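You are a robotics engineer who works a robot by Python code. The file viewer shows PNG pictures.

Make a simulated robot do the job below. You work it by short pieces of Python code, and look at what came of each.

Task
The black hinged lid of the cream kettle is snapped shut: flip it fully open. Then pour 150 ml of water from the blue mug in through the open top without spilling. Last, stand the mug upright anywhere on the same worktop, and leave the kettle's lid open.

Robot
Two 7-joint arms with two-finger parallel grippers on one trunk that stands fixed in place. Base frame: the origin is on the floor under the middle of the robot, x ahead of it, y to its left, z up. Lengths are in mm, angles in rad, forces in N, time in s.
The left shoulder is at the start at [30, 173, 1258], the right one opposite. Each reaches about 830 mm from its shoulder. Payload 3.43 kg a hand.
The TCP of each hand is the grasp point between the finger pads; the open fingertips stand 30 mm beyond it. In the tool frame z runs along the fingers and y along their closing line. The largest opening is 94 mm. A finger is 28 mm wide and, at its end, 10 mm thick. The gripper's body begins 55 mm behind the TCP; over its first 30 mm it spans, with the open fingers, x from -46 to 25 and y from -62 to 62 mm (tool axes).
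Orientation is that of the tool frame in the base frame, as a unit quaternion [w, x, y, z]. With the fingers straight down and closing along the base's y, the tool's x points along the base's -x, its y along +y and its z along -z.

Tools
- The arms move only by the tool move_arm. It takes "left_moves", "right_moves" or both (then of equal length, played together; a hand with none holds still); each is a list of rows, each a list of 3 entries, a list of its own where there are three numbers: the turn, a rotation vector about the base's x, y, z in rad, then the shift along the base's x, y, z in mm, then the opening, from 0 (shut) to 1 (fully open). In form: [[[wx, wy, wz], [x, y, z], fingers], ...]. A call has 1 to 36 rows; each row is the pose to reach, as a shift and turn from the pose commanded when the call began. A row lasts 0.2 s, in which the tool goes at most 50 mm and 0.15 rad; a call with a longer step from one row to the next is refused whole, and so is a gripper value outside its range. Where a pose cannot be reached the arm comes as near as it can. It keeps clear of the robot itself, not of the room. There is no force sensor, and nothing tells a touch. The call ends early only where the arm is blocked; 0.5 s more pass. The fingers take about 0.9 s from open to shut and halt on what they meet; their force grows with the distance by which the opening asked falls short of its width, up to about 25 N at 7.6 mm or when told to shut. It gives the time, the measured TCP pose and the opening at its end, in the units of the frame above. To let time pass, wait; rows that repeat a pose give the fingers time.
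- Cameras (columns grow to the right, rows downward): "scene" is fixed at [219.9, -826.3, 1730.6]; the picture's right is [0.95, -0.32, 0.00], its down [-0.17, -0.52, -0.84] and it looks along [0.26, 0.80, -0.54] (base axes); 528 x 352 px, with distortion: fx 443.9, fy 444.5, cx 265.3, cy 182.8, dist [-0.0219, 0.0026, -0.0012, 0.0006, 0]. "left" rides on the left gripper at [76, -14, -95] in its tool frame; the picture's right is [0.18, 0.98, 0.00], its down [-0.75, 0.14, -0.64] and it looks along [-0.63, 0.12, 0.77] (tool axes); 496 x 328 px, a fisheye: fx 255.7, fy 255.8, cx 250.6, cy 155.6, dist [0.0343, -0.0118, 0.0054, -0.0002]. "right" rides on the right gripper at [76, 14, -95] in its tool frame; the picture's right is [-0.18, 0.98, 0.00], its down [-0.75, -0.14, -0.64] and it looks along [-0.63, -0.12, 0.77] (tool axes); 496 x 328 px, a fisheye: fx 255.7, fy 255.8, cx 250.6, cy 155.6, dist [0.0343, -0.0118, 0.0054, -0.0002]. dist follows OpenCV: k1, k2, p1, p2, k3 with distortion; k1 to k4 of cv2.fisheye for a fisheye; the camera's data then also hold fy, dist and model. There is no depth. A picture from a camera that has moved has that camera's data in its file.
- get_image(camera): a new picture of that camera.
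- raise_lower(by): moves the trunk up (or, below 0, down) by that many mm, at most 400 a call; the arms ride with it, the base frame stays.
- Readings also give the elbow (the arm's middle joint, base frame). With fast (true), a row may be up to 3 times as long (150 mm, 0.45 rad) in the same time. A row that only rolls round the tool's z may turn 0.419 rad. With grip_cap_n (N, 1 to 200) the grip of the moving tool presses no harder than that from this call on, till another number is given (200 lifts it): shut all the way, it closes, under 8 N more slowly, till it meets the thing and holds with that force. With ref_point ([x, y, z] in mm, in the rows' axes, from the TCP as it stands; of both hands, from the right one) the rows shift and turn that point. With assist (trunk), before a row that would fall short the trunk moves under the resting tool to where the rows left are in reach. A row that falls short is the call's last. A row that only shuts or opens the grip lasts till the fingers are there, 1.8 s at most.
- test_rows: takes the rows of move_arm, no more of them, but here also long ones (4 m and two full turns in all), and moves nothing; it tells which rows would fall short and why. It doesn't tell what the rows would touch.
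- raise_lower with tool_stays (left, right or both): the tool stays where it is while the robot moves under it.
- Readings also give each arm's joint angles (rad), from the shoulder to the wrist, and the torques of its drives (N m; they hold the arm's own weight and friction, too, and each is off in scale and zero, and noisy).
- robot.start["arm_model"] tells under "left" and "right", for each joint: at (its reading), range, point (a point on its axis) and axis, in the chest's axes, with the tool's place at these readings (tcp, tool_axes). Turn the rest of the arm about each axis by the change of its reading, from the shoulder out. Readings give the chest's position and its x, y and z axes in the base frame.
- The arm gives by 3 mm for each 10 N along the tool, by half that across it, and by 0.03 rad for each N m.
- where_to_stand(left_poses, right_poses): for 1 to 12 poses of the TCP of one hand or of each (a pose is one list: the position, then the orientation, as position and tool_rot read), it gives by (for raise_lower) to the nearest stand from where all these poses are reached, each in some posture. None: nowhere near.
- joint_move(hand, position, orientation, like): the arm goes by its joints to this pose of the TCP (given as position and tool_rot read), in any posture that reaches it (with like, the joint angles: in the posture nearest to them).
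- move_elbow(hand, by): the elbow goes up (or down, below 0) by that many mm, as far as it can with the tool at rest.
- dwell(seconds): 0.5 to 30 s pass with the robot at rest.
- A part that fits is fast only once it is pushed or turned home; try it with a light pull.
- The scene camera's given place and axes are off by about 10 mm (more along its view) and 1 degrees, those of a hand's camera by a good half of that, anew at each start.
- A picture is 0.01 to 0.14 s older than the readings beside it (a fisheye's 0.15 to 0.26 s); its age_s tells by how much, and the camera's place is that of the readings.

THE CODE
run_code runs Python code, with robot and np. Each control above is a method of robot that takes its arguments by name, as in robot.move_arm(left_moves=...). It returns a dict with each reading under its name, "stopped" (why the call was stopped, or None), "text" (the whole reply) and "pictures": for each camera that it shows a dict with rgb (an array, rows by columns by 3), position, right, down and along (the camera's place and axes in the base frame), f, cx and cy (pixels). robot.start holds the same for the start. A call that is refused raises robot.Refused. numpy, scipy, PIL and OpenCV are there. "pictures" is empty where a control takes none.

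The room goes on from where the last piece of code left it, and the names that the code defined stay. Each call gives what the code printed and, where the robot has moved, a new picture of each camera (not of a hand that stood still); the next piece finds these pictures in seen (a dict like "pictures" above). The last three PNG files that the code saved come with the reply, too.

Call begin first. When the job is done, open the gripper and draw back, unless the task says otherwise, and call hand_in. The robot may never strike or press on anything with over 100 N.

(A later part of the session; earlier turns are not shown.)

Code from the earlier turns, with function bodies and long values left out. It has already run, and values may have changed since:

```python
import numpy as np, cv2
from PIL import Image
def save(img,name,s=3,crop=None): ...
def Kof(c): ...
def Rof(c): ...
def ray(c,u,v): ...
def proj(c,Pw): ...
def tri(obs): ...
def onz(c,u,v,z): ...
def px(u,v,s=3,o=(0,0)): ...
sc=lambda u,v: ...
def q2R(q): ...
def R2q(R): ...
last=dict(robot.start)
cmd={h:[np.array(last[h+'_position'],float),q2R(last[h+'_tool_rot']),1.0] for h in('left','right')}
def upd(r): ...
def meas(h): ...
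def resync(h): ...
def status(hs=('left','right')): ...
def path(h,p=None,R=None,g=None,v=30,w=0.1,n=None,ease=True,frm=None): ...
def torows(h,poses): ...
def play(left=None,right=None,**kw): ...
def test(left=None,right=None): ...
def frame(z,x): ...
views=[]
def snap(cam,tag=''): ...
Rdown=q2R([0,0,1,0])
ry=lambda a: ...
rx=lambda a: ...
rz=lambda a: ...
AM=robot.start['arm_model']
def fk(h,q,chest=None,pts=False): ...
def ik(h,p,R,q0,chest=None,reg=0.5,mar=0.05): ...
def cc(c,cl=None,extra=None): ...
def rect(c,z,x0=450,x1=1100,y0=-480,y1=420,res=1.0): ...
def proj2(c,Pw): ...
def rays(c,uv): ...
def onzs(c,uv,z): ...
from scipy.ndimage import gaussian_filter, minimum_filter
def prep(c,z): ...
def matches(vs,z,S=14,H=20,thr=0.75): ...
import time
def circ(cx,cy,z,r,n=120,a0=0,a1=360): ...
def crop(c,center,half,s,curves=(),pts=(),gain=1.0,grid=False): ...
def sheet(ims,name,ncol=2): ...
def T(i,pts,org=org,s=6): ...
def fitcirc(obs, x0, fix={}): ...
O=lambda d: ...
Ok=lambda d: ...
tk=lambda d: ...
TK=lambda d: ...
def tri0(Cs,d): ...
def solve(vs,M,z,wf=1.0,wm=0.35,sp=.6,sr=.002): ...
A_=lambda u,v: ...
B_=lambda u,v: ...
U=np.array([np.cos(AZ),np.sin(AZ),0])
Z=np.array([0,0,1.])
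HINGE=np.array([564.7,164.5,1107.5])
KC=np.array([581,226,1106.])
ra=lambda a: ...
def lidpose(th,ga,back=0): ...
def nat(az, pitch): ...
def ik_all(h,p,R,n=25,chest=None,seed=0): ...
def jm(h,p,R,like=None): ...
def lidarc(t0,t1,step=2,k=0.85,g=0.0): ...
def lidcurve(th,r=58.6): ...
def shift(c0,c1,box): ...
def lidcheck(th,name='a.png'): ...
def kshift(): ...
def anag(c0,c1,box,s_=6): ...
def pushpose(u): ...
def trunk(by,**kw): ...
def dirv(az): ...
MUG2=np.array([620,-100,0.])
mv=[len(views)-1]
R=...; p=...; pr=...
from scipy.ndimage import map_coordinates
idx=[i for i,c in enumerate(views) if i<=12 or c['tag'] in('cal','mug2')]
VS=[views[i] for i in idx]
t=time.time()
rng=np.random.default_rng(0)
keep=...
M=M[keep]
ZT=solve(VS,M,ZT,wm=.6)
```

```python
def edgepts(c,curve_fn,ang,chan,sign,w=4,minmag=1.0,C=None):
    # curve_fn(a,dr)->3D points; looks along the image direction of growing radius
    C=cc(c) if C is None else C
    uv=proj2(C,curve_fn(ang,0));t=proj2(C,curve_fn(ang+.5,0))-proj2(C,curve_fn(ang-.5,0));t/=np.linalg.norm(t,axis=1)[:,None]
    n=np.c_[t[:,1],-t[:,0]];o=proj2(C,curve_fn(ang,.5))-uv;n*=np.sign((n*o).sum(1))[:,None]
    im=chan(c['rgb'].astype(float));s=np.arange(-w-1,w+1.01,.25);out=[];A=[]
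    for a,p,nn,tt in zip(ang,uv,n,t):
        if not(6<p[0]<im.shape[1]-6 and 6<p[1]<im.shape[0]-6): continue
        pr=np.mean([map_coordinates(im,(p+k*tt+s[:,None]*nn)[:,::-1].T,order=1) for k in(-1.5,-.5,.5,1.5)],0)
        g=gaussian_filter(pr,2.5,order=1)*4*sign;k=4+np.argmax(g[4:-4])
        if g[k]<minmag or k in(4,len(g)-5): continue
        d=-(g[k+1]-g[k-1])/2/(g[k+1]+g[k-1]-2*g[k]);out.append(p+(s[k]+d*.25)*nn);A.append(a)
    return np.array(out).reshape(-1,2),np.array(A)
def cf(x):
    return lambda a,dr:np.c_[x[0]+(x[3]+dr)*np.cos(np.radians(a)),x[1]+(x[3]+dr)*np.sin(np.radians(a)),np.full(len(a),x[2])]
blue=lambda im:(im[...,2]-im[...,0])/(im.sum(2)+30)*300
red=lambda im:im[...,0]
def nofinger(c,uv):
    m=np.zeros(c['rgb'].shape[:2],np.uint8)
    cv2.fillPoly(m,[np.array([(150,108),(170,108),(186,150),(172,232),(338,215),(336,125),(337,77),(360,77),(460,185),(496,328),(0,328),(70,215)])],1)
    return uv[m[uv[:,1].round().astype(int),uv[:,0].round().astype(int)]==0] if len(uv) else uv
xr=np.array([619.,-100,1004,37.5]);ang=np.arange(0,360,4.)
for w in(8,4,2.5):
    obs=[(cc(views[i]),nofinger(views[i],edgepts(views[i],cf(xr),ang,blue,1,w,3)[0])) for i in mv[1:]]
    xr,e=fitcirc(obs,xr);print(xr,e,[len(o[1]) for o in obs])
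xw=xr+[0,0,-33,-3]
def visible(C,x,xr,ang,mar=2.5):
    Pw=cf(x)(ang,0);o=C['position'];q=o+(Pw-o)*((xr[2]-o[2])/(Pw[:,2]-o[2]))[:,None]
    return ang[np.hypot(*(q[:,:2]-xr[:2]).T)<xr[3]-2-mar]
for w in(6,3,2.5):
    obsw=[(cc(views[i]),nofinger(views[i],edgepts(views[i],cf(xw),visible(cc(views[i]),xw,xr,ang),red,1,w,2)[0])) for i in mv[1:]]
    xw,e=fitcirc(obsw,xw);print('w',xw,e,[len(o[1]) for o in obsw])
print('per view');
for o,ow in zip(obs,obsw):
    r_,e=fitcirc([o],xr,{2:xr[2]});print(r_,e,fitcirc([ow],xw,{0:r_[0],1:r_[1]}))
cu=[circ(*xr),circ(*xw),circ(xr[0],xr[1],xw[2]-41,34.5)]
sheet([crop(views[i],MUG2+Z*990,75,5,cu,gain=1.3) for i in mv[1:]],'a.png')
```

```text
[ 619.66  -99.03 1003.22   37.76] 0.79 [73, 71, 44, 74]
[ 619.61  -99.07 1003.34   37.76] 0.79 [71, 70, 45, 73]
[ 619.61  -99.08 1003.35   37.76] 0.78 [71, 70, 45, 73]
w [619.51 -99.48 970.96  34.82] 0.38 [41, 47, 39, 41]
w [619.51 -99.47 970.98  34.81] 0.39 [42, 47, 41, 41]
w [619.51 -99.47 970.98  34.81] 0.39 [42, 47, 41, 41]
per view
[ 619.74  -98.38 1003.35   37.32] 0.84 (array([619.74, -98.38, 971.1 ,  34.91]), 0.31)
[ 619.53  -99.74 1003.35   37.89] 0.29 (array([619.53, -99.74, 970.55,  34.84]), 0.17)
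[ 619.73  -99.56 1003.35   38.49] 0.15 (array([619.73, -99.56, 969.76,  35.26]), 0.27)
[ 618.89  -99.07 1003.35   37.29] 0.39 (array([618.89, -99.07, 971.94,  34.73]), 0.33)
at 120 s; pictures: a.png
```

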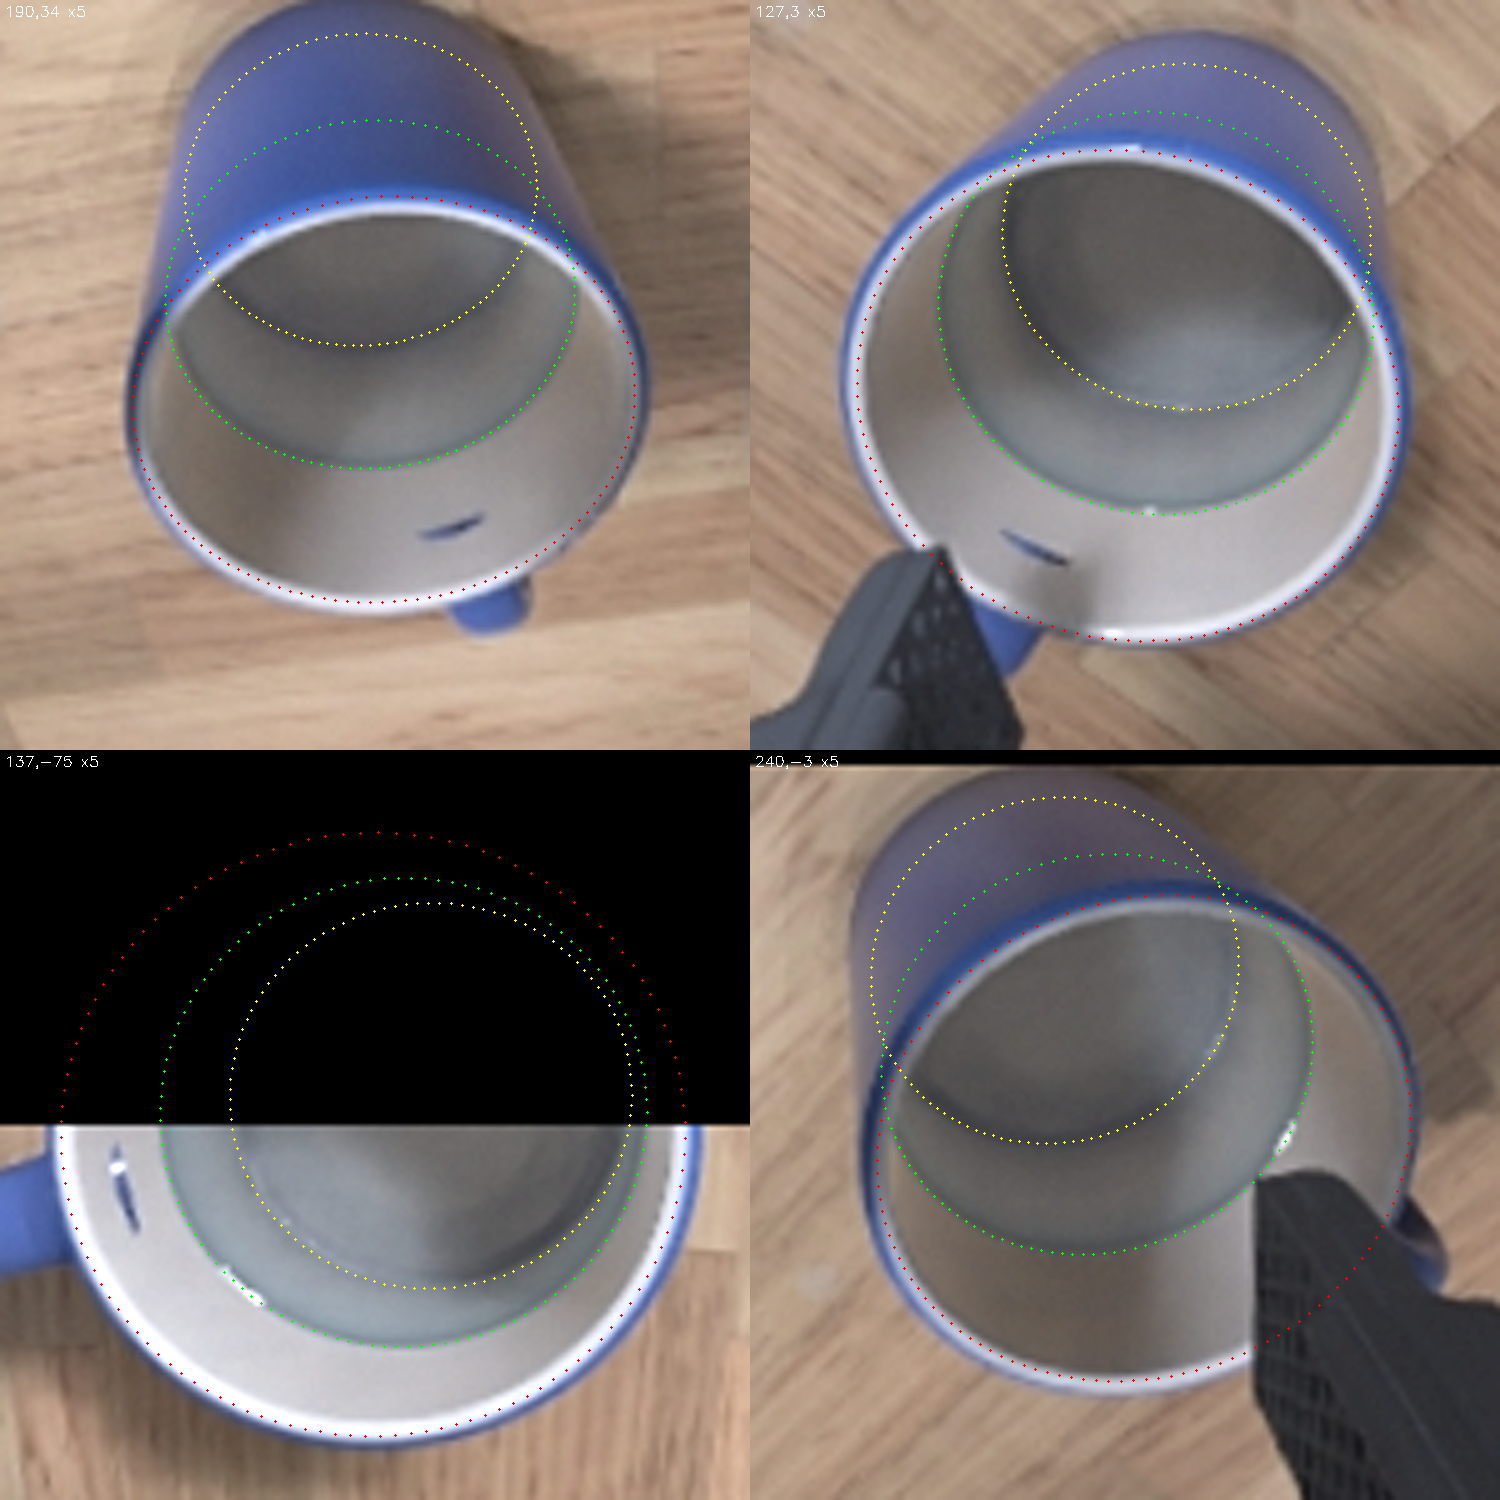

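```python
BETA=20.
def upo(az,beta=BETA): return frame(np.cos(np.radians(beta))*dirv(az)-np.sin(np.radians(beta))*Z,Z)
MUG2=np.array([619.6,-99.1,0]);ZRIM=1004.5;GAZ=-15.;PAZ=-45.
Gp=MUG2-dirv(GAZ)*7+Z*960;GR=upo(GAZ)
# mug frame: origin rim centre, x forward, y left, z up
Mrot0=rz(GAZ);t_in_mug=Mrot0.inv().apply(Gp-(MUG2+Z*ZRIM));R_in_mug=Mrot0.inv()*GR
LIP=np.array([0,-37.5,0])
def mugpose(lip,th,az=PAZ):
    Rm=rz(az)*rx(th);o=np.array(lip)-Rm.apply(LIP);return o,Rm
def tool_from_mug(o,Rm): return o+Rm.apply(t_in_mug),Rm*R_in_mug
Dd=dirv(PAZ-90)
def lipat(th): return KC-Dd*18+Z*np.interp(th,[0,30,44,60,75,90],[110,95,75,62,50,45])
keys=[(Gp-dirv(GAZ)*90+Z*40,GR),(Gp,GR),(Gp+Z*170+[-20,0,0],GR),(np.array([590,-60,1300.]),GR),(np.array([590,120,1310.]),upo(-25)),(np.array([610,270,1300.]),upo(-45))]+[tool_from_mug(*mugpose(lipat(t),t)) for t in(0,20,44,60,78)]
rg=np.array(AM['left']['range'])
for cz in(1130,1230):
    ch=[0,0,cz];print('chest',cz)
    for q,el,m in ik_all('left',*keys[1],n=16,chest=ch,seed=1):
        out=[];qq=q
        for p,R in keys[2:]:
            qq,e=ik('left',p,R,qq,ch);out.append((e,np.min(np.minimum(qq-rg[:,0],rg[:,1]-qq)),abs(qq[5])))
        out=np.array(out);print(q.round(2),el.round(0),round(m,2),'->',qq.round(2),'maxerr',out[:,0].max().round(1),'minmargin',out[:,1].min().round(2),'min|q6|',out[:,2].min().round(2))
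```

```text
chest 1130
[-1.18  1.64 -1.12  1.69  0.03 -0.61 -2.12] [ 181. -107. 1191.] 0.42 -> [-0.42  1.53 -1.93  1.72 -0.25 -1.78 -2.95] maxerr 0.0 minmargin 0.05 min|q6| 0.43
[-1.07  1.46 -0.91  1.69  0.16 -0.64 -2.52] [ 210.  -75. 1236.] 0.48 -> [-0.42  1.53 -1.93  1.72 -0.25 -1.78 -2.95] maxerr 0.0 minmargin 0.05 min|q6| 0.05
[ 2.11 -1.42  2.29  1.69  0.19 -0.65 -2.62] [ 219.  -64. 1245.] 0.05 -> [ 2.2  -1.37  1.25  2.04 -0.61 -1.38 -2.95] maxerr 129.4 minmargin 0.05 min|q6| 0.36
[ 2.12 -1.41  2.3   1.69  0.19 -0.65 -2.63] [ 219.  -63. 1246.] 0.06 -> [ 2.2  -1.37  1.25  2.04 -0.61 -1.38 -2.95] maxerr 129.4 minmargin 0.05 min|q6| 0.05
[-0.99  1.37 -0.78  1.69  0.22 -0.66 -2.72] [ 228.  -52. 1254.] 0.28 -> [-0.42  1.53 -1.93  1.72 -0.25 -1.78 -2.95] maxerr 0.1 minmargin 0.05 min|q6| 0.05
[-0.64  1.17 -0.3   1.69  0.34 -0.78  2.95] [ 285.   40. 1279.] 0.06 -> [ 0.15  0.48 -0.29  1.72  1.95  0.9  -0.73] maxerr 0.0 minmargin 0.32 min|q6| 0.27
[-0.64  1.17 -0.29  1.69  0.34 -0.78  2.94] [ 285.   40. 1279.] 0.06 -> [ 0.16  0.48 -0.28  1.72  1.95  0.9  -0.73] maxerr 0.0 minmargin 0.31 min|q6| 0.27
[-0.33  1.14  0.1   1.69 -2.79  0.88 -0.58] [ 320.  110. 1262.] 0.07 -> [ 1.21  0.93  1.38  1.71 -2.81 -0.03 -2.95] maxerr 11.8 minmargin 0.05 min|q6| 0.03
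[-0.16  1.18  0.32  1.69  0.34 -0.94  2.36] [ 335.  148. 1238.] 0.65 -> [ 1.23  1.26  1.67  1.72  1.49 -0.29 -1.28] maxerr 0.0 minmargin 0.63 min|q6| 0.29
[-0.13  1.19  0.37  1.69 -2.81  0.95 -0.83] [ 337.  155. 1232.] 0.05 -> [ 1.21  0.93  1.38  1.71 -2.81 -0.03 -2.95] maxerr 11.8 minmargin 0.05 min|q6| 0.03
[-0.1   1.2   0.4   1.69  0.33 -0.96  2.28] [ 339.  160. 1228.] 0.72 -> [ 1.23  1.2   1.62  1.72  1.52 -0.23 -1.26] maxerr 0.0 minmargin 0.54 min|q6| 0.23
[-0.02  1.24  0.52  1.69  0.31 -0.99  2.17] [ 344.  178. 1209.] 0.82 -> [ 1.22  1.31  1.72  1.72  1.46 -0.35 -1.29] maxerr 0.0 minmargin 0.64 min|q6| 0.35
[ 0.17  1.37  0.78  1.69  0.25 -1.06  1.9 ] [ 351.  214. 1156.] 0.69 -> [ 1.19  1.45  1.85  1.72  1.39 -0.5  -1.35] maxerr 0.0 minmargin 0.47 min|q6| 0.5
[ 0.38  1.68  1.15  1.69  0.12 -1.13  1.46] [ 339.  238. 1054.] 0.38 -> [ 1.16  1.54  1.94  1.72  1.34 -0.6  -1.39] maxerr 0.0 minmargin 0.25 min|q6| 0.6
chest 1230
[-1.01  1.75 -0.92  1.53  0.31 -0.69 -2.47] [ 220.  -89. 1243.] 0.31 -> [-0.33  1.8  -1.9   1.74  0.03 -1.79 -2.95] maxerr 0.0 minmargin 0.05 min|q6| 0.26
[-0.98  1.71 -0.86  1.53  0.32 -0.71 -2.55] [ 229.  -82. 1253.] 0.35 -> [-0.33  1.8  -1.9   1.74  0.03 -1.79 -2.95] maxerr 0.0 minmargin 0.05 min|q6| 0.25
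[-0.85  1.58 -0.67  1.53  0.33 -0.77 -2.82] [ 259.  -51. 1279.] 0.18 -> [-0.33  1.8  -1.9   1.74  0.03 -1.79 -2.95] maxerr 0.0 minmargin 0.05 min|q6| 0.25
[-0.76  1.52 -0.55  1.53 -2.81  0.81  0.17] [ 277.  -29. 1289.] 0.05 -> [ 1.17  1.    1.25  1.7  -2.81 -0.02 -2.95] maxerr 56.1 minmargin 0.05 min|q6| 0.02
[-0.76  1.52 -0.55  1.53 -2.81  0.81  0.17] [ 277.  -29. 1289.] 0.05 -> [ 1.17  1.    1.25  1.7  -2.81 -0.02 -2.95] maxerr 56.1 minmargin 0.05 min|q6| 0.02
[-0.4   1.4  -0.08  1.53  0.26 -0.93  2.8 ] [ 329.   63. 1291.] 0.2 -> [ 1.25  1.26  1.38  1.74 -0.26 -0.03  0.43] maxerr 0.0 minmargin 0.29 min|q6| 0.03
[-0.2   1.41  0.17  1.53  0.2  -0.98  2.54] [ 346.  113. 1270.] 0.46 -> [ 1.25  1.26  1.38  1.74 -0.19 -0.03  0.36] maxerr 0.0 minmargin 0.65 min|q6| 0.03
[-0.17  1.42  0.21  1.53  0.19 -0.99  2.5 ] [ 348.  121. 1266.] 0.5 -> [ 1.25  1.26  1.39  1.74 -0.12 -0.03  0.28] maxerr 0.0 minmargin 0.65 min|q6| 0.03
[ 0.04  1.49  0.48  1.53  0.11 -1.02  2.23] [ 354.  168. 1226.] 0.57 -> [ 1.25  1.26  1.39  1.74 -0.1  -0.03  0.27] maxerr 0.0 minmargin 0.65 min|q6| 0.03
[ 0.29  1.69  0.84  1.53 -0.02 -1.04  1.83] [ 342.  214. 1151.] 0.37 -> [ 1.27  1.51  1.63  1.74  1.36 -0.27 -1.42] maxerr 0.0 minmargin 0.54 min|q6| 0.27
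[ 0.4   1.83  1.02  1.53 -0.09 -1.03  1.61] [ 325.  225. 1104.] 0.23 -> [ 1.24  1.73  1.83  1.74  1.32 -0.49 -1.56] maxerr 0.0 minmargin 0.3 min|q6| 0.49
at 120 s; pictures: none, as the robot has not moved
```

```python
pr=path('right',[560,-180,1180],nat(-10,80),v=35);pr+=path('right',[410,-300,1170],nat(35,55),frm=pr[-1],v=35);test(right=pr);play(right=pr);status()
pl=path('left',[400,260,1380],rz(-10)*Rdown,v=35);play(left=pl)
pA=np.array([470,100,1330.]);RA=upo(-15)
sol=ik_all('left',pA,RA,n=20,seed=2)
for q,el,m in sol: print(q.round(2),el.round(0),round(m,2))
status(['left'])
```

```text
right every row is in reach
left p [ 430.5  329.1 1251.3] err [ 1.7 -1.1  0. ] rerr [0. 0. 0.] grip 94.1 q [0.6, 0.271, 0.688, 1.279, -0.52, 1.662, -0.499] elb [137.6, 319.0, 1398.0]
right p [ 408.6 -299.9 1168.5] err [-1.4  0.1 -1.5] rerr [0.007 0.001 0.003] grip 94.1 q [-1.637, 0.157, -2.122, 1.97, 0.497, 0.878, -1.412] elb [55.7, -251.9, 1441.7]
chest [0.3, 1.2, 1127.7] t 125.0 stopped None
[ 1.79 -1.41  0.8   2.09 -1.2  -1.42 -1.24] [ 123.  -83. 1302.] 0.05
[ 1.   -0.45  1.09  2.09  1.29  0.23  1.83] [ -12.  161. 1449.] 0.48
[-2.2   0.41 -2.07  2.09 -1.96 -0.18 -1.23] [ -11.  176. 1450.] 0.05
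[-2.2   0.41 -2.07  2.09 -1.97 -0.18 -1.22] [ -10.  177. 1450.] 0.05
[-2.2   0.41 -2.07  2.09  1.18  0.18  1.92] [ -10.  177. 1450.] 0.05
[-2.2   0.41 -2.07  2.09  1.17  0.18  1.92] [ -10.  177. 1450.] 0.05
[ 0.83 -0.34  1.02  2.09  0.79  0.1   2.27] [  -7.  201. 1449.] 0.48
[ 0.81 -0.33  1.01  2.09  0.68  0.09  2.36] [  -7.  204. 1449.] 0.48
[ 0.47 -0.21  0.78  2.09  2.19 -0.12  0.79] [   3.  246. 1443.] 0.48
[ 0.42 -0.2   0.74  2.09  2.13 -0.13  0.84] [   4.  249. 1442.] 0.48
[ 0.16 -0.17  0.52  2.09 -1.22  0.19 -2.12] [  10.  266. 1438.] 0.48
[-0.61 -0.14 -0.16  2.09 -1.41  0.31 -2.  ] [  24.  296. 1428.] 0.48
[-0.75 -0.15 -0.28  2.09 -1.43  0.34 -1.99] [  27.  302. 1426.] 0.48
[-1.01 -0.16 -0.51  2.09  1.67 -0.38  1.17] [  33.  312. 1422.] 0.48
[-1.12 -0.18 -0.6   2.09 -1.48  0.41 -1.96] [  36.  317. 1419.] 0.48
[-1.17 -0.18 -0.65  2.09  1.65 -0.42  1.18] [  38.  320. 1418.] 0.48
[-1.57 -0.28 -0.95  2.09  1.57 -0.56  1.19] [  59.  348. 1400.] 0.48
[ 0.61  1.29  2.26  2.09  1.01 -1.75  0.84] [ 295.  354. 1181.] 0.26
[ 1.35  0.4   2.07  2.09  1.5  -0.71  1.18] [  85.  373. 1378.] 0.48
[-2.15 -0.77 -1.09  2.09  1.32 -1.15  1.09] [ 172.  410. 1301.] 0.11
left p [ 399.9  258.9 1380.2] err [-0.1 -1.1  0.2] rerr [0.004 0.004 0.   ] grip 94.1 q [-0.632, 0.344, -0.744, 0.836, -0.138, 2.018, -0.316] elb [155.5, 219.8, 1424.8]
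chest [0.1, 1.4, 1127.8] t 128.5 stopped None
at 128 s; pictures: scene, right, left
```

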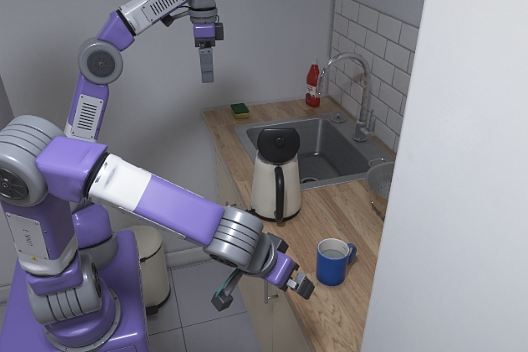

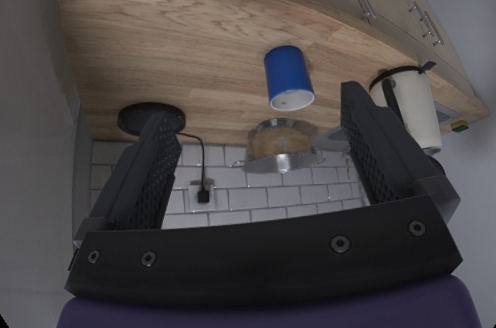

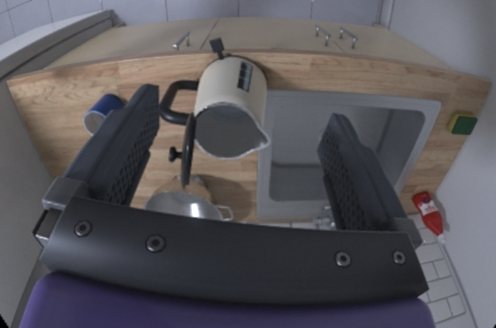

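```python
qg=np.array([-0.02,1.24,0.52,1.69,0.31,-0.99,2.17])
pA=np.array([570,-30,1340.]);q=qg
for s_ in np.linspace(0,1,6): q,e=ik('left',Gp+(pA-Gp)*s_,GR,q)
qA=q;print(qA.round(2),e,fk('left',qA,pts=True)[2][[3,5]].round(0))
q0=np.array(last['left_joint angles'])
for s_ in np.linspace(0,1,9):
    p,R,pts=fk('left',q0+(qA-q0)*s_,pts=True);print(p.round(0),(p+R@[90,-14,-105]).round(0),pts[[3,5]].round(0).tolist())
```

```text
[ 0.26  0.69  1.33  1.62  1.26 -1.01  1.17] 0.00020660385738357795 [[ 245.  278. 1348.]
 [ 384.   20. 1410.]]
[ 402.  261. 1380.] [ 311.  262. 1485.] [[152.0, 220.0, 1425.0], [402.0, 260.0, 1585.0]]
[ 489.  175. 1347.] [ 377.  198. 1425.] [[169.0, 216.0, 1418.0], [442.0, 219.0, 1541.0]]
[ 548.   76. 1337.] [ 424.  112. 1388.] [[186.0, 215.0, 1409.0], [470.0, 177.0, 1497.0]]
[ 582.   -9. 1349.] [ 452.   27. 1383.] [[201.0, 217.0, 1400.0], [484.0, 136.0, 1456.0]]
[ 603.  -63. 1372.] [ 471.  -37. 1406.] [[214.0, 223.0, 1390.0], [484.0, 96.0, 1423.0]]
[ 617.  -83. 1389.] [ 488.  -66. 1440.] [[226.0, 232.0, 1380.0], [472.0, 62.0, 1402.0]]
[ 621.  -77. 1388.] [ 506.  -63. 1466.] [[235.0, 244.0, 1370.0], [450.0, 37.0, 1392.0]]
[ 607.  -58. 1369.] [ 516.  -37. 1472.] [[241.0, 259.0, 1359.0], [420.0, 22.0, 1396.0]]
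[ 570.  -30. 1340.] [ 508.    1. 1460.] [[245.0, 278.0, 1348.0], [384.0, 20.0, 1410.0]]
at 128 s; pictures: none, as the robot has not moved
```

```python
jm('left',pA,GR,qA);status(['left'])
def pourpath(t0,t1,step,dz=0,g=0.0,ease=False):
    n=int(np.ceil(abs(t1-t0)/step));ss=np.linspace(0,1,n+1)[1:]
    if ease: ss=3*ss**2-2*ss**3
    return [(*tool_from_mug(*mugpose(lipat(t)+Z*dz,t)),g) for t in t0+(t1-t0)*ss]
pB,RB=tool_from_mug(*mugpose(lipat(0),0));print(pB)
pl=path('left',[pB[0],pB[1],1340],RB,v=30);test(left=pl);play(left=pl);status(['left'])
pl=path('left',pB+Z*70,RB,v=20);play(left=pl)
pl=pourpath(0,78,4,70,1.0);test(left=pl)
for k in range(0,len(pl),5):
    play(left=pl[k:k+5]);status(['left'])
```

```text
left p [ 570.6  -29.6 1339.2] err [ 0.6  0.4 -0.8] rerr [-0.002 -0.005  0.001] grip 94.1 q [0.255, 0.66, 1.29, 1.634, 1.272, -0.97, 1.192] elb [238.5, 277.2, 1355.8]
chest [-0.3, 0.2, 1128.6] t 132.9 stopped None
[ 615.29467889  270.19417382 1171.5       ]
left every row is in reach
left p [ 614.6  269.8 1338.9] err [-0.7 -0.4 -1.1] rerr [-0.003 -0.002  0.002] grip 94.1 q [0.833, 1.035, 1.934, 1.0, 2.154, -1.173, -0.56] elb [236.4, 402.0, 1232.7]
chest [1.1, 0.4, 1127.6] t 136.5 stopped None
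left every row is in reach
left p [ 623.2  278.6 1246.7] err [-1.1 -0.6 -0.1] rerr [-0.004 -0.    -0.002] grip 94.1 q [1.025, 1.199, 1.908, 1.347, 1.972, -0.92, -0.771] elb [214.2, 438.7, 1163.6]
chest [1.1, 0.3, 1127.6] t 139.8 stopped None
left p [ 630.1  284.8 1246.5] err [ 0.9  0.7 -0.7] rerr [ 0.004 -0.003  0.004] grip 94.1 q [1.066, 1.216, 1.904, 1.445, 1.831, -0.794, -0.969] elb [206.4, 446.5, 1159.6]
chest [1.1, 0.4, 1127.6] t 141.2 stopped None
left p [ 629.4  284.6 1248.4] err [-0.1  0.2  0.5] rerr [-0.001  0.002  0.001] grip 94.1 q [1.1, 1.267, 1.92, 1.546, 1.648, -0.689, -1.141] elb [197.2, 451.7, 1143.5]
chest [0.9, 0.3, 1128.1] t 142.6 stopped None
left p [ 624.7  281.2 1252.7] err [-0.4  1.2  0.3] rerr [0.002 0.001 0.004] grip 94.1 q [1.143, 1.288, 1.899, 1.648, 1.497, -0.545, -1.314] elb [186.4, 459.6, 1133.7]
chest [1.2, 0.3, 1128.1] t 144.2 stopped None
at 144 s; pictures: scene, left
```

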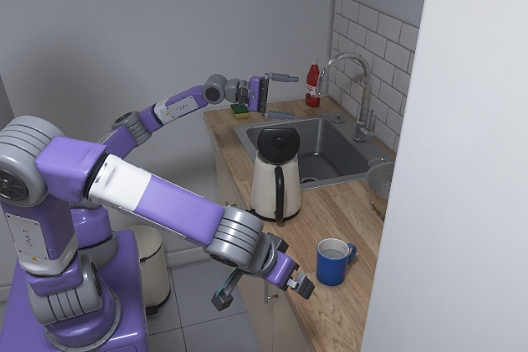

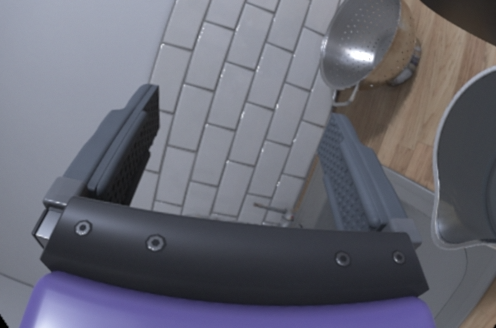

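```python
from scipy.spatial import cKDTree
def boxpts(x,y,z,st=4):
    g=np.meshgrid(*[np.linspace(a,b,max(2,int((b-a)/st)+1)) for a,b in(x,y,z)],indexing='ij');return np.c_[g[0].ravel(),g[1].ravel(),g[2].ravel()]
parts={'finger':np.vstack([boxpts((-14,14),(41,53),(0,30)),boxpts((-15,15),(41,61),(-55,8)),boxpts((-14,14),(-53,-41),(0,30)),boxpts((-15,15),(-61,-41),(-55,8))]),
'body':np.vstack([boxpts((-46,25),(-62,62),(-100,-55),6),boxpts((-55,40),(-42,42),(-245,-100),8)]),
'cam':np.vstack([boxpts((65,105),(-32,4),(-130,-85)),boxpts((30,85),(-22,0),(-140,-110))])}
mugp=np.vstack([circ(0,0,z,42,60) for z in np.linspace(-96,0,25)]+[np.c_[r_*np.cos(np.radians(29))+np.zeros(20),r_*np.sin(np.radians(29))+np.zeros(20),np.linspace(-85,-8,20)] for r_ in(50,60,70,78)])
KC=np.array([581,226,1106.]);V_=np.cross(Z,U)
ket=[circ(581,226,z,59.5+(1107-z)*0.1,120) for z in np.arange(1000,1108,3.)]
for z in np.arange(1070,1108,3.):
    tip=59+21*(z-1070)/37
    for sg in(-1,1): ket.append(np.array([KC*[1,1,0]+Z*z+U*(43+(tip-43)*s_)+V_*sg*(41*(1-s_)+5*s_) for s_ in np.linspace(0,1,20)]))
ket=np.vstack(ket)
lid=np.vstack([HINGE+ra(85).apply(c[(c-KC)@U<44]-HINGE) for c in[circ(581,226,z,r_,90) for z in(1102,1112) for r_ in np.arange(2,60,4.)]])
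tK,tL=cKDTree(ket),cKDTree(lid)
def clear(th,lip=None):
    o,Rm=mugpose(lipat(th) if lip is None else lip,th);p,R=tool_from_mug(o,Rm)
    d={k:p+R.apply(v) for k,v in parts.items()};d['mug']=o+Rm.apply(mugp)
    return {k:(round(tK.query(v)[0].min()),round(tL.query(v)[0].min())) for k,v in d.items()}
for th in(0,10,20,30,38,44,52,60,68,75,80): print(th,lipat(th).round(0),clear(th))
pl=pourpath(78,0,6,70,1.0);pl+=path('left',[pB[0],pB[1],1340],RB,frm=pl[-1]);pl+=path('left',pA,GR,frm=pl[-1],v=35);play(left=pl);status(['left'])
pl=path('left',Gp-dirv(GAZ)*45+Z*130,GR,v=30);test(left=pl);play(left=pl);status(['left'])
a=snap('left','cal');
sheet([crop(a,(250,110),120,4,[circ(*xr),circ(*xw)],gain=1.3)],'a.png',1)
```

```text
0 [ 594.  239. 1216.] {'finger': (57, 41), 'body': (45, 69), 'cam': (141, 135), 'mug': (14, 55)}
10 [ 594.  239. 1211.] {'finger': (48, 48), 'body': (37, 70), 'cam': (142, 128), 'mug': (14, 55)}
20 [ 594.  239. 1206.] {'finger': (40, 55), 'body': (32, 72), 'cam': (142, 120), 'mug': (12, 55)}
30 [ 594.  239. 1201.] {'finger': (34, 62), 'body': (31, 75), 'cam': (140, 109), 'mug': (10, 55)}
38 [ 594.  239. 1190.] {'finger': (23, 68), 'body': (27, 78), 'cam': (132, 93), 'mug': (12, 56)}
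44 [ 594.  239. 1181.] {'finger': (16, 73), 'body': (25, 80), 'cam': (125, 81), 'mug': (15, 56)}
52 [ 594.  239. 1174.] {'finger': (15, 78), 'body': (25, 83), 'cam': (119, 67), 'mug': (22, 56)}
60 [ 594.  239. 1168.] {'finger': (11, 82), 'body': (24, 87), 'cam': (114, 55), 'mug': (27, 55)}
68 [ 594.  239. 1162.] {'finger': (11, 86), 'body': (23, 90), 'cam': (105, 45), 'mug': (31, 54)}
75 [ 594.  239. 1156.] {'finger': (13, 89), 'body': (21, 92), 'cam': (95, 38), 'mug': (32, 52)}
80 [ 594.  239. 1154.] {'finger': (16, 91), 'body': (21, 93), 'cam': (91, 34), 'mug': (35, 50)}
left p [ 569.9  -30.9 1339.2] err [-0.1 -0.9 -0.8] rerr [-0.     0.001 -0.   ] grip 94.1 q [0.229, 0.628, 1.236, 1.627, 1.306, -0.937, 1.199] elb [229.0, 270.8, 1364.0]
chest [1.1, 0.3, 1128.0] t 151.0 stopped None
left every row is in reach
left p [ 568.9  -84.4 1088.7] err [-0.5  1.2 -1.3] rerr [-0.    -0.001 -0.   ] grip 94.1 q [0.178, 1.056, 0.953, 1.93, 0.562, -1.126, 1.808] elb [322.0, 241.1, 1249.9]
chest [1.0, 0.3, 1127.5] t 154.1 stopped None
at 154 s; pictures: scene, left, a.png
```

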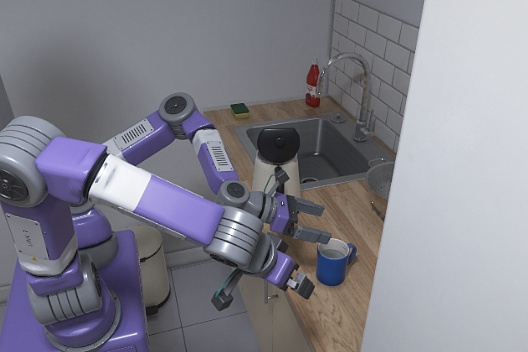

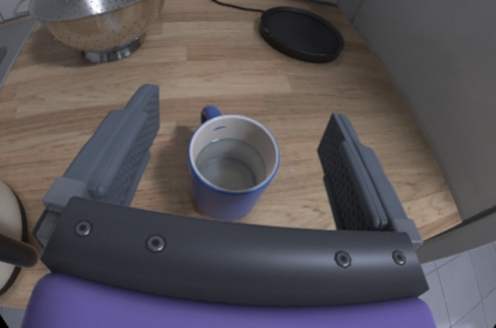

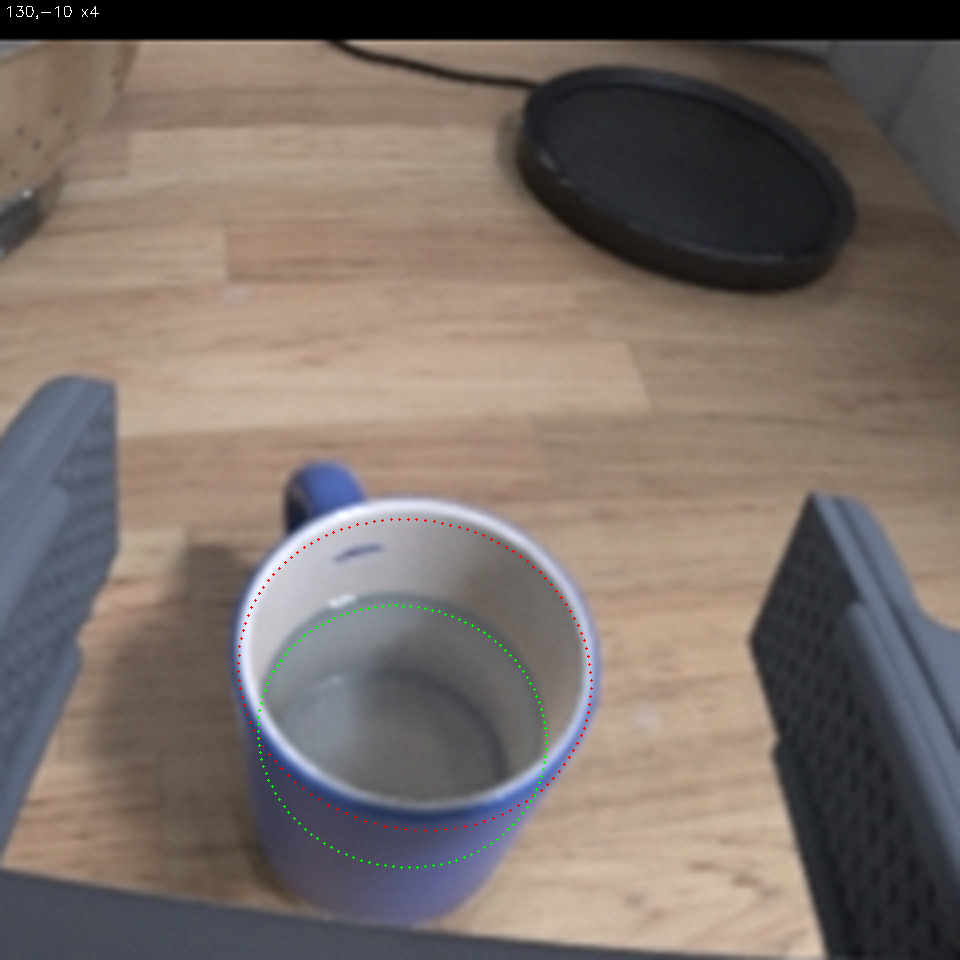

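```python
lv=[len(views)-1]
pl=path('left',Gp-dirv(GAZ)*25+Z*100,upo(GAZ,35),v=20);play(left=pl);snap('left','cal');lv.append(len(views)-1)
pl=path('left',Gp-dirv(GAZ)*75+Z*45,GR,v=20);test(left=pl);play(left=pl);snap('left','cal');lv.append(len(views)-1);status(['left'])
idx=[i for i,c in enumerate(views) if i<=12 or c['tag'] in('cal','mug2')]
VS=[views[i] for i in idx]
def domatch():
    M=matches(VS,ZT,S=8,thr=.8);keep=[]
    for i in range(len(VS)):
        for j in range(len(VS)):
            k=np.where((M[:,0]==i)&(M[:,1]==j))[0]
            if len(k): keep+=list(rng.permutation(k)[:15])
    return M[keep]
M=domatch();ZT=solve(VS,M,ZT,wm=.7,sp=.8,sr=.003)
xr=np.array([619.,-100,1004,37.5])
for w in(8,4,2.5):
    obs=[(cc(views[i]),nofinger(views[i],edgepts(views[i],cf(xr),ang,blue,1,w,3)[0])) for i in mv[1:]]
    xr,e=fitcirc(obs,xr)
print(xr,e);xw=xr+[0,0,-32.4,-2.95]
sheet([crop(views[i],MUG2+Z*990,80,4,[circ(*xr),circ(*xw)],gain=1.3) for i in lv],'a.png',3)
```

```text
left every row is in reach
left p [ 539.4  -77.1 1004.4] err [-1.   0.8 -0.6] rerr [-0.003 -0.002  0.   ] grip 94.1 q [0.218, 1.208, 0.843, 2.044, 0.328, -1.258, 1.95] elb [340.1, 242.9, 1199.3]
chest [1.1, 0.4, 1128.0] t 156.7 stopped None
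n 2755 med 0.15074465411697058 z 908.346561611415 
ef [ 0.3  0.2  1.8 -2.9 -2.7 -1.2 -1.8 -0.1  0.8 -0.8  1.   0.6 -1.5 -0.2 -1.2  1.7] 
et [ 0.4  1.9 -0.5  0.3 -0.4 -0.9 -0.1 -1.7 -0.1 -0.1 -0.6  0.1  0.4 -0.1 -0.   0.9  0.7  0.2  0.3 -0.6  0.  -1.  -0.8  0.2 -0.3 -0.3 -0.1  1.6  0.4 -0.3  0.1
  0.5  0.   1.1 -0.   0.6 -0.4  1.1  0.7 -1.2 -0.4  0.4 -0.5 -0.6  0.3 -0.1]
left [ 3.7235 -0.9522  6.5008 -0.0019 -0.0002 -0.0052]
right [-0.9643 -0.2261  8.285   0.0007  0.0068  0.0003]
scene [ -1.5141  -0.7753 -15.0268   0.0067   0.0133   0.0054]
[[-0.01  -0.005 -0.096  0.     0.001  0.   ]
 [-0.166  0.435  0.446  0.001 -0.001  0.   ]
 [ 0.121  0.584  1.507 -0.002 -0.001 -0.001]
 [-0.712  1.349  0.157  0.001  0.001 -0.001]
 [ 0.452  0.244 -0.64  -0.001 -0.001 -0.001]
 [-0.274  0.021 -0.136  0.003 -0.004  0.01 ]
 [ 0.033  0.382  0.448  0.002 -0.001  0.001]
 [ 0.511  0.242  0.396  0.002 -0.008  0.008]
 [-0.871  0.141 -0.166  0.002  0.001  0.001]
 [ 0.578 -0.671  0.137  0.001  0.005 -0.008]
 [ 0.823 -0.243 -0.111 -0.    -0.     0.001]
 [ 0.745 -0.082 -0.749  0.001 -0.001  0.001]
 [-0.529 -0.094  0.479  0.    -0.002  0.   ]
 [-0.032 -0.192 -0.797 -0.    -0.001  0.001]
 [ 0.526 -1.234 -0.884 -0.001 -0.001 -0.002]
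 [-0.278  0.602  0.206 -0.006  0.005 -0.003]
 [ 0.895 -1.039 -1.095  0.002 -0.001  0.004]
 [ 0.178  0.549 -0.092  0.007 -0.004  0.001]
 [-0.686  0.482 -0.774 -0.001  0.004 -0.004]
 [-0.803 -0.455  0.112 -0.002  0.004  0.001]
 [ 1.199 -0.977  0.538 -0.003 -0.002 -0.001]
 [ 0.206  2.16   0.007  0.002  0.002 -0.   ]
 [ 0.633  2.102 -1.699 -0.016 -0.003 -0.005]
 [ 1.174 -1.039  0.009  0.013  0.003 -0.005]]
[ 620.07  -98.83 1003.27   37.65] 0.73
at 157 s; pictures: scene, left, a.png
```

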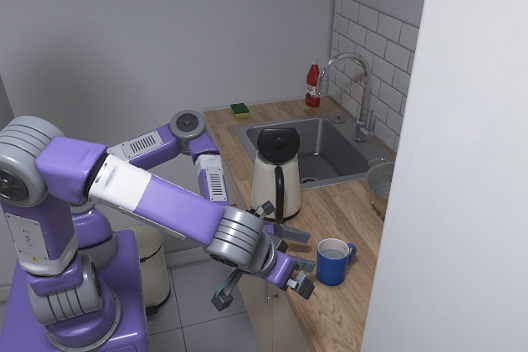

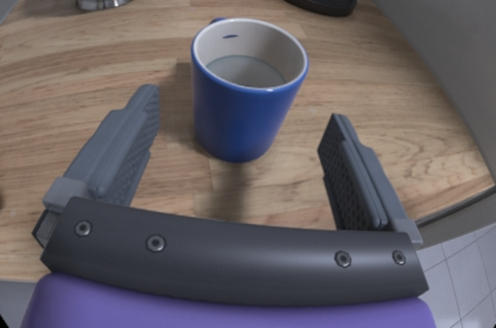

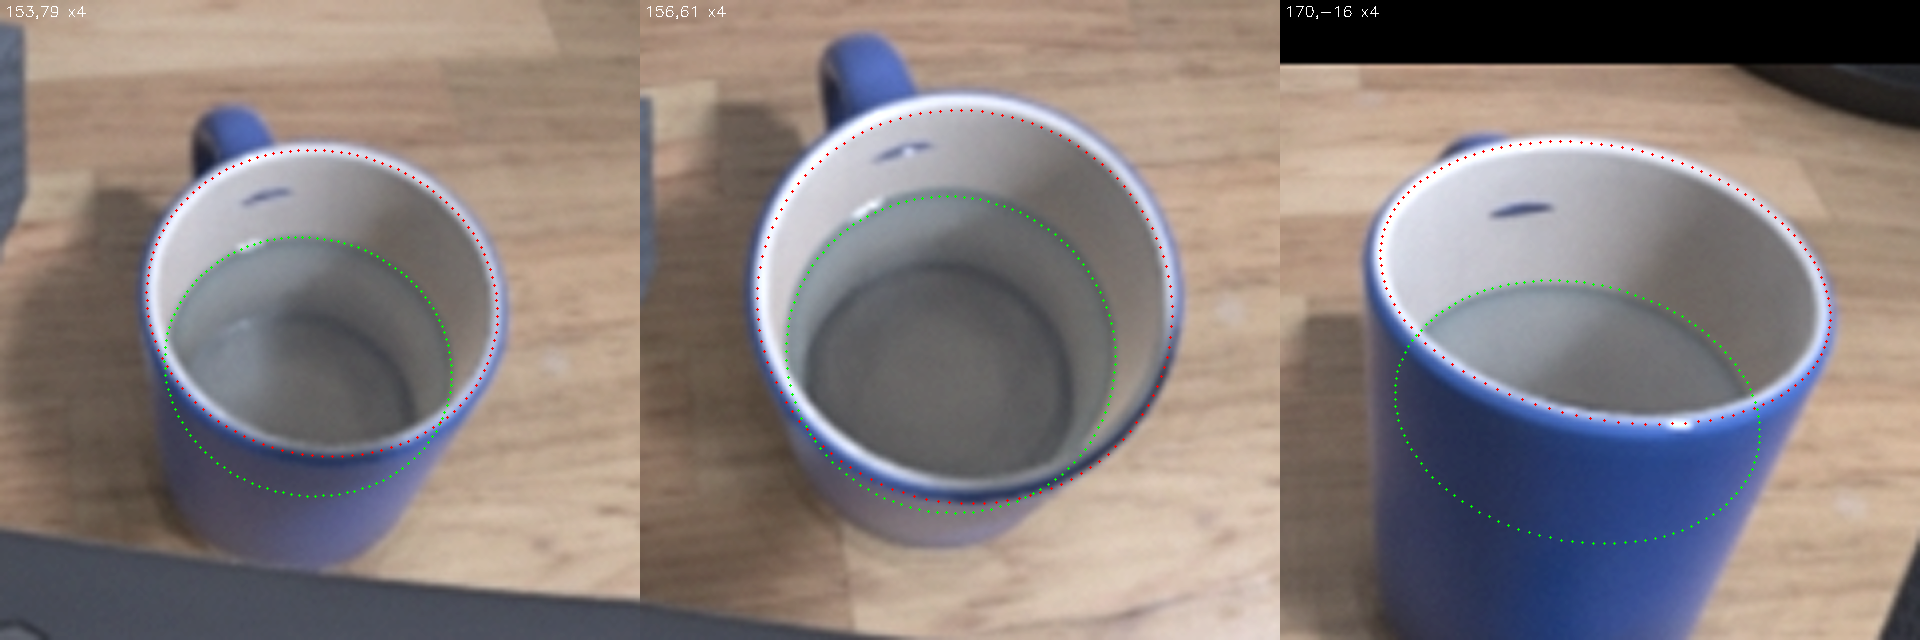

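```python
a=snap('left');o=views[lv[-1]]
print(shift(o,a,(190,10,310,100)),o['position'],a['position'],o['along'],a['along'])
print(last['left_joint angles'])
p,R=meas('left');pf,Rf=fk('left',last['left_joint angles']);print(p,pf.round(1),cv2.Rodrigues(Rf@R.as_matrix().T)[0].ravel().round(4))
```

```text
[ 0. -0.] [ 483.8  -45.5 1109.6] [ 483.8  -45.5 1109.6] [ 0.4583 -0.2484 -0.8534] [ 0.4583 -0.2484 -0.8534]
[0.218, 1.208, 0.843, 2.044, 0.328, -1.258, 1.95]
[ 539.4  -77.1 1004.4] [ 540.5  -77.7 1004.3] [ 0.0001  0.0021 -0.0017]
at 157 s; pictures: none, as the robot has not moved
```

```python
def camtool(c):
    # camera expressed in its tool frame (mount calibration only)
    h=c['cam'];sy=-1 if h=='left' else 1
    d=dict(c);d.pop('dx',None);d['position']=np.array([76.,14*sy,-95])
    ref=views[1 if h=='left' else 2];R=ref['tool'][1]
    vs=[v for v in views[:13] if v['cam']==h]
    for k in('right','down','along'): d[k]=np.mean([v['tool'][1].inv().apply(v[k]) for v in vs],0)
    d['position']=np.mean([v['tool'][1].inv().apply(v['position']-v['tool'][0]) for v in vs],0)
    return cc(d)
def xform(C,R,t):
    d=dict(C);d['position']=R.apply(C['position'])+t
    for k in('right','down','along'): d[k]=R.apply(C[k])
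    return d
def fitrim(c,x0,r=37.7):
    p,R=c['tool'];C=xform(camtool(c),R,p);x=np.array(x0,float);x[3]=r
    for w in(10,5,2.5):
        uv=edgepts(c,cf(x),ang,blue,1,w,3,C)[0];uv=uv[uv[:,1]<195+(uv[:,0]-80)*.1]
        x,e=fitcirc([(C,uv)],x,{3:r})
    return x,e,C,len(uv)
x,e,C,n=fitrim(a,xr);p,R=meas('left');print(x,e,n,rz(-GAZ).apply(x[:3]-p))
pl=path('left',Gp-dirv(GAZ)*42+Z*14,GR,v=12);play(left=pl);status(['left'])
a=snap('left');x,e,C,n=fitrim(a,x);p,R=meas('left');print(x,e,n,rz(-GAZ).apply(x[:3]-p))
```

```text
[ 618.02  -98.77 1002.63   37.7 ] 0.65 57 [81.54969717 -0.58325933 -1.77      ]
left p [571.4 -86.2 974.3] err [-0.9  0.2  0.3] rerr [-0.001 -0.001  0.001] grip 94.1 q [0.197, 1.299, 0.794, 1.887, 0.267, -1.176, 1.943] elb [347.7, 228.0, 1170.7]
chest [1.1, 0.3, 1128.0] t 158.2 stopped None
[ 621.77 -101.25 1003.26   37.7 ] 0.27 50 [52.5489105  -1.50046838 28.96      ]
at 158 s; pictures: scene, left
```

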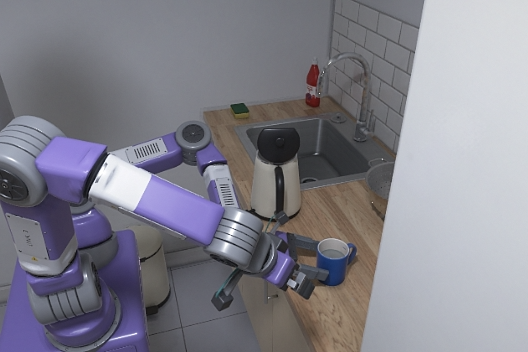

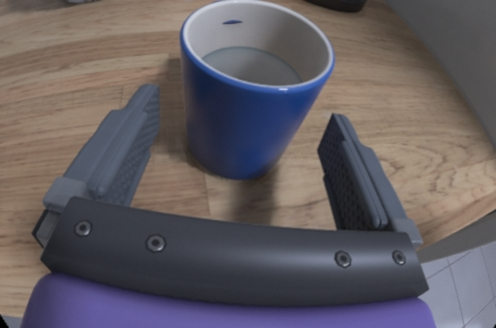

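```python
Gp=np.array([620.8,-100.6,0])-dirv(GAZ)*7+Z*959
play(left=path('left',Gp,GR,v=8));status(['left'])
a=snap('left');x,e,C,n=fitrim(a,x);p,R=meas('left');print(x,e,n,rz(-GAZ).apply(x[:3]-p))
b=snap('right')
sheet([crop(a,(250,110),120,3,gain=1.3),crop(b,MUG2+Z*960,60,6,gain=1.3)],'a.png')
```

```text
left p [614.4 -99.5 958.5] err [ 0.4 -0.7 -0.5] rerr [-0.001 -0.001  0.001] grip 94.1 q [0.157, 1.37, 0.775, 1.684, 0.255, -1.054, 1.913] elb [350.1, 209.9, 1159.2]
chest [1.1, 0.3, 1128.0] t 160.3 stopped None
[ 621.66 -101.84 1004.05   37.7 ] 0.16 54 [ 7.61825806 -0.38124017 45.55      ]
at 160 s; pictures: scene, left, a.png
```

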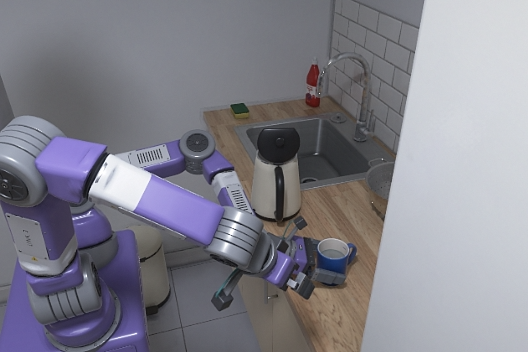

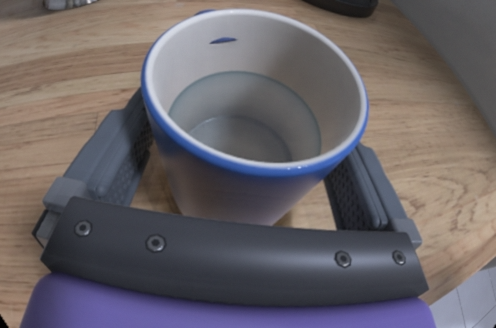

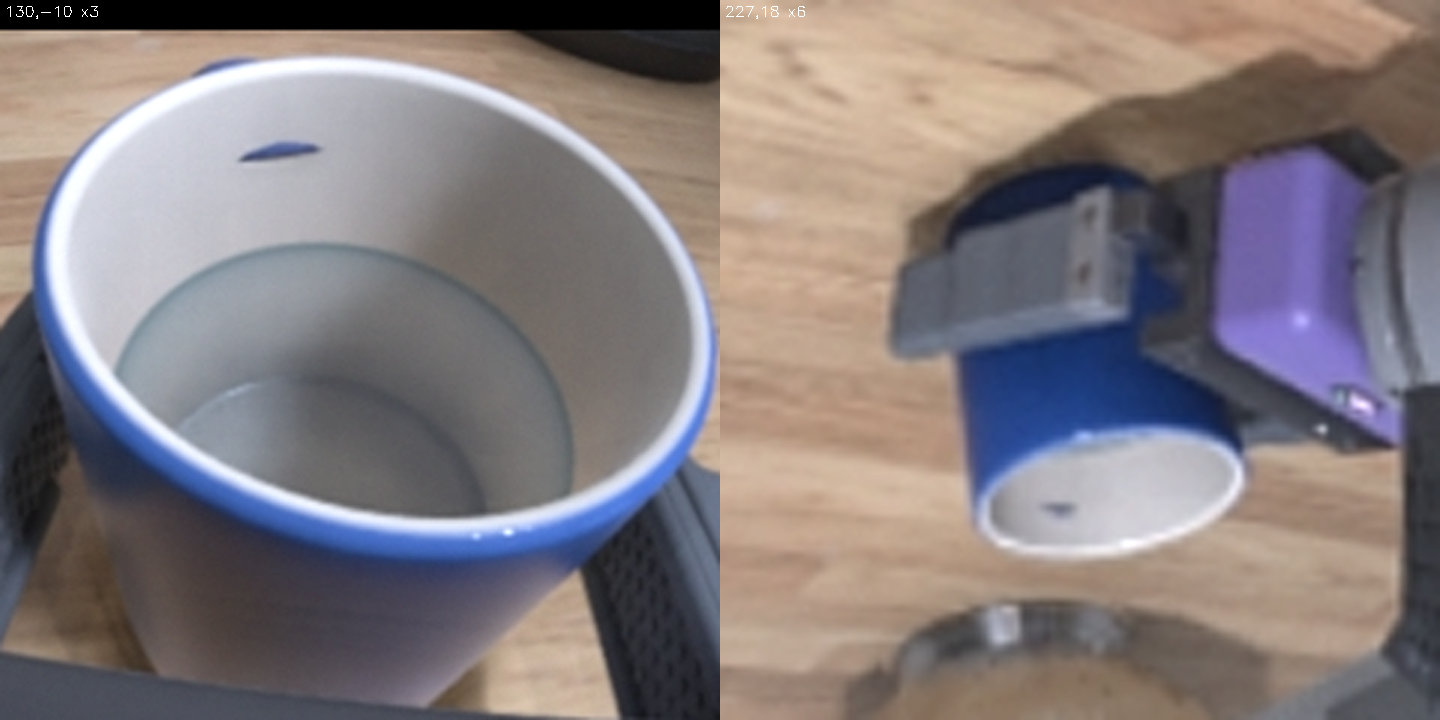

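```python
aopen=a
p,R,_=cmd['left']
play(left=[(p,R,0.0)]*3,grip_cap_n=6);print('light',last['left_grip_width'])
play(left=[(p,R,0.0)]*3,grip_cap_n=200);print('full',last['left_grip_width'])
upd(robot.dwell(seconds=1.5))
ag=snap('left');tq0=last['left_joint torques'];status(['left'])
play(left=path('left',p+Z*30,v=6));upd(robot.dwell(seconds=1.5))
al=snap('left');status(['left']);print(tq0,last['left_joint torques'])
for c in(aopen,ag,al):
    x,e,C,n=fitrim(c,c['tool'][0]+dirv(GAZ)*7.6+Z*45.5 if 0 else np.r_[c['tool'][0]+dirv(GAZ)*7.6+Z*45.5,37.7]);print(x,e,n,c['tool'][1].inv().apply(x[:3]-c['tool'][0]).round(2))
Image.fromarray(np.hstack([anag(aopen,ag,(130,0,380,200),3),anag(ag,al,(130,0,380,200),3)])).save('a.png')
```

```text
light 81.4
full 80.6
left p [614.4 -99.5 958.5] err [ 0.4 -0.7 -0.5] rerr [-0.    -0.001 -0.   ] grip 80.6 q [0.157, 1.368, 0.775, 1.684, 0.255, -1.054, 1.911] elb [350.1, 209.9, 1159.2]
chest [1.1, 0.3, 1128.0] t 164.7 stopped None
left p [615.6 -97.6 988.1] err [ 1.6  1.2 -0.9] rerr [ 0.     0.004 -0.   ] grip 80.6 q [0.147, 1.306, 0.806, 1.709, 0.328, -1.049, 1.876] elb [347.6, 212.9, 1178.6]
chest [1.5, 0.2, 1127.9] t 168.3 stopped None
[-4.95, -16.23, 6.66, -1.32, -1.05, -0.5, -0.05] [-5.85, -19.12, 8.58, -2.22, -1.77, -0.73, -0.09]
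[ 621.66 -101.84 1004.05   37.7 ] 0.16 54 [45.42  0.45 -8.38]
[ 620.56 -101.9  1004.89   37.7 ] 0.16 54 [45.85  0.72 -9.66]
[ 622.02 -100.08 1034.42   37.7 ] 0.14 54 [45.83  0.76 -9.58]
at 168 s; pictures: scene, left, a.png
```

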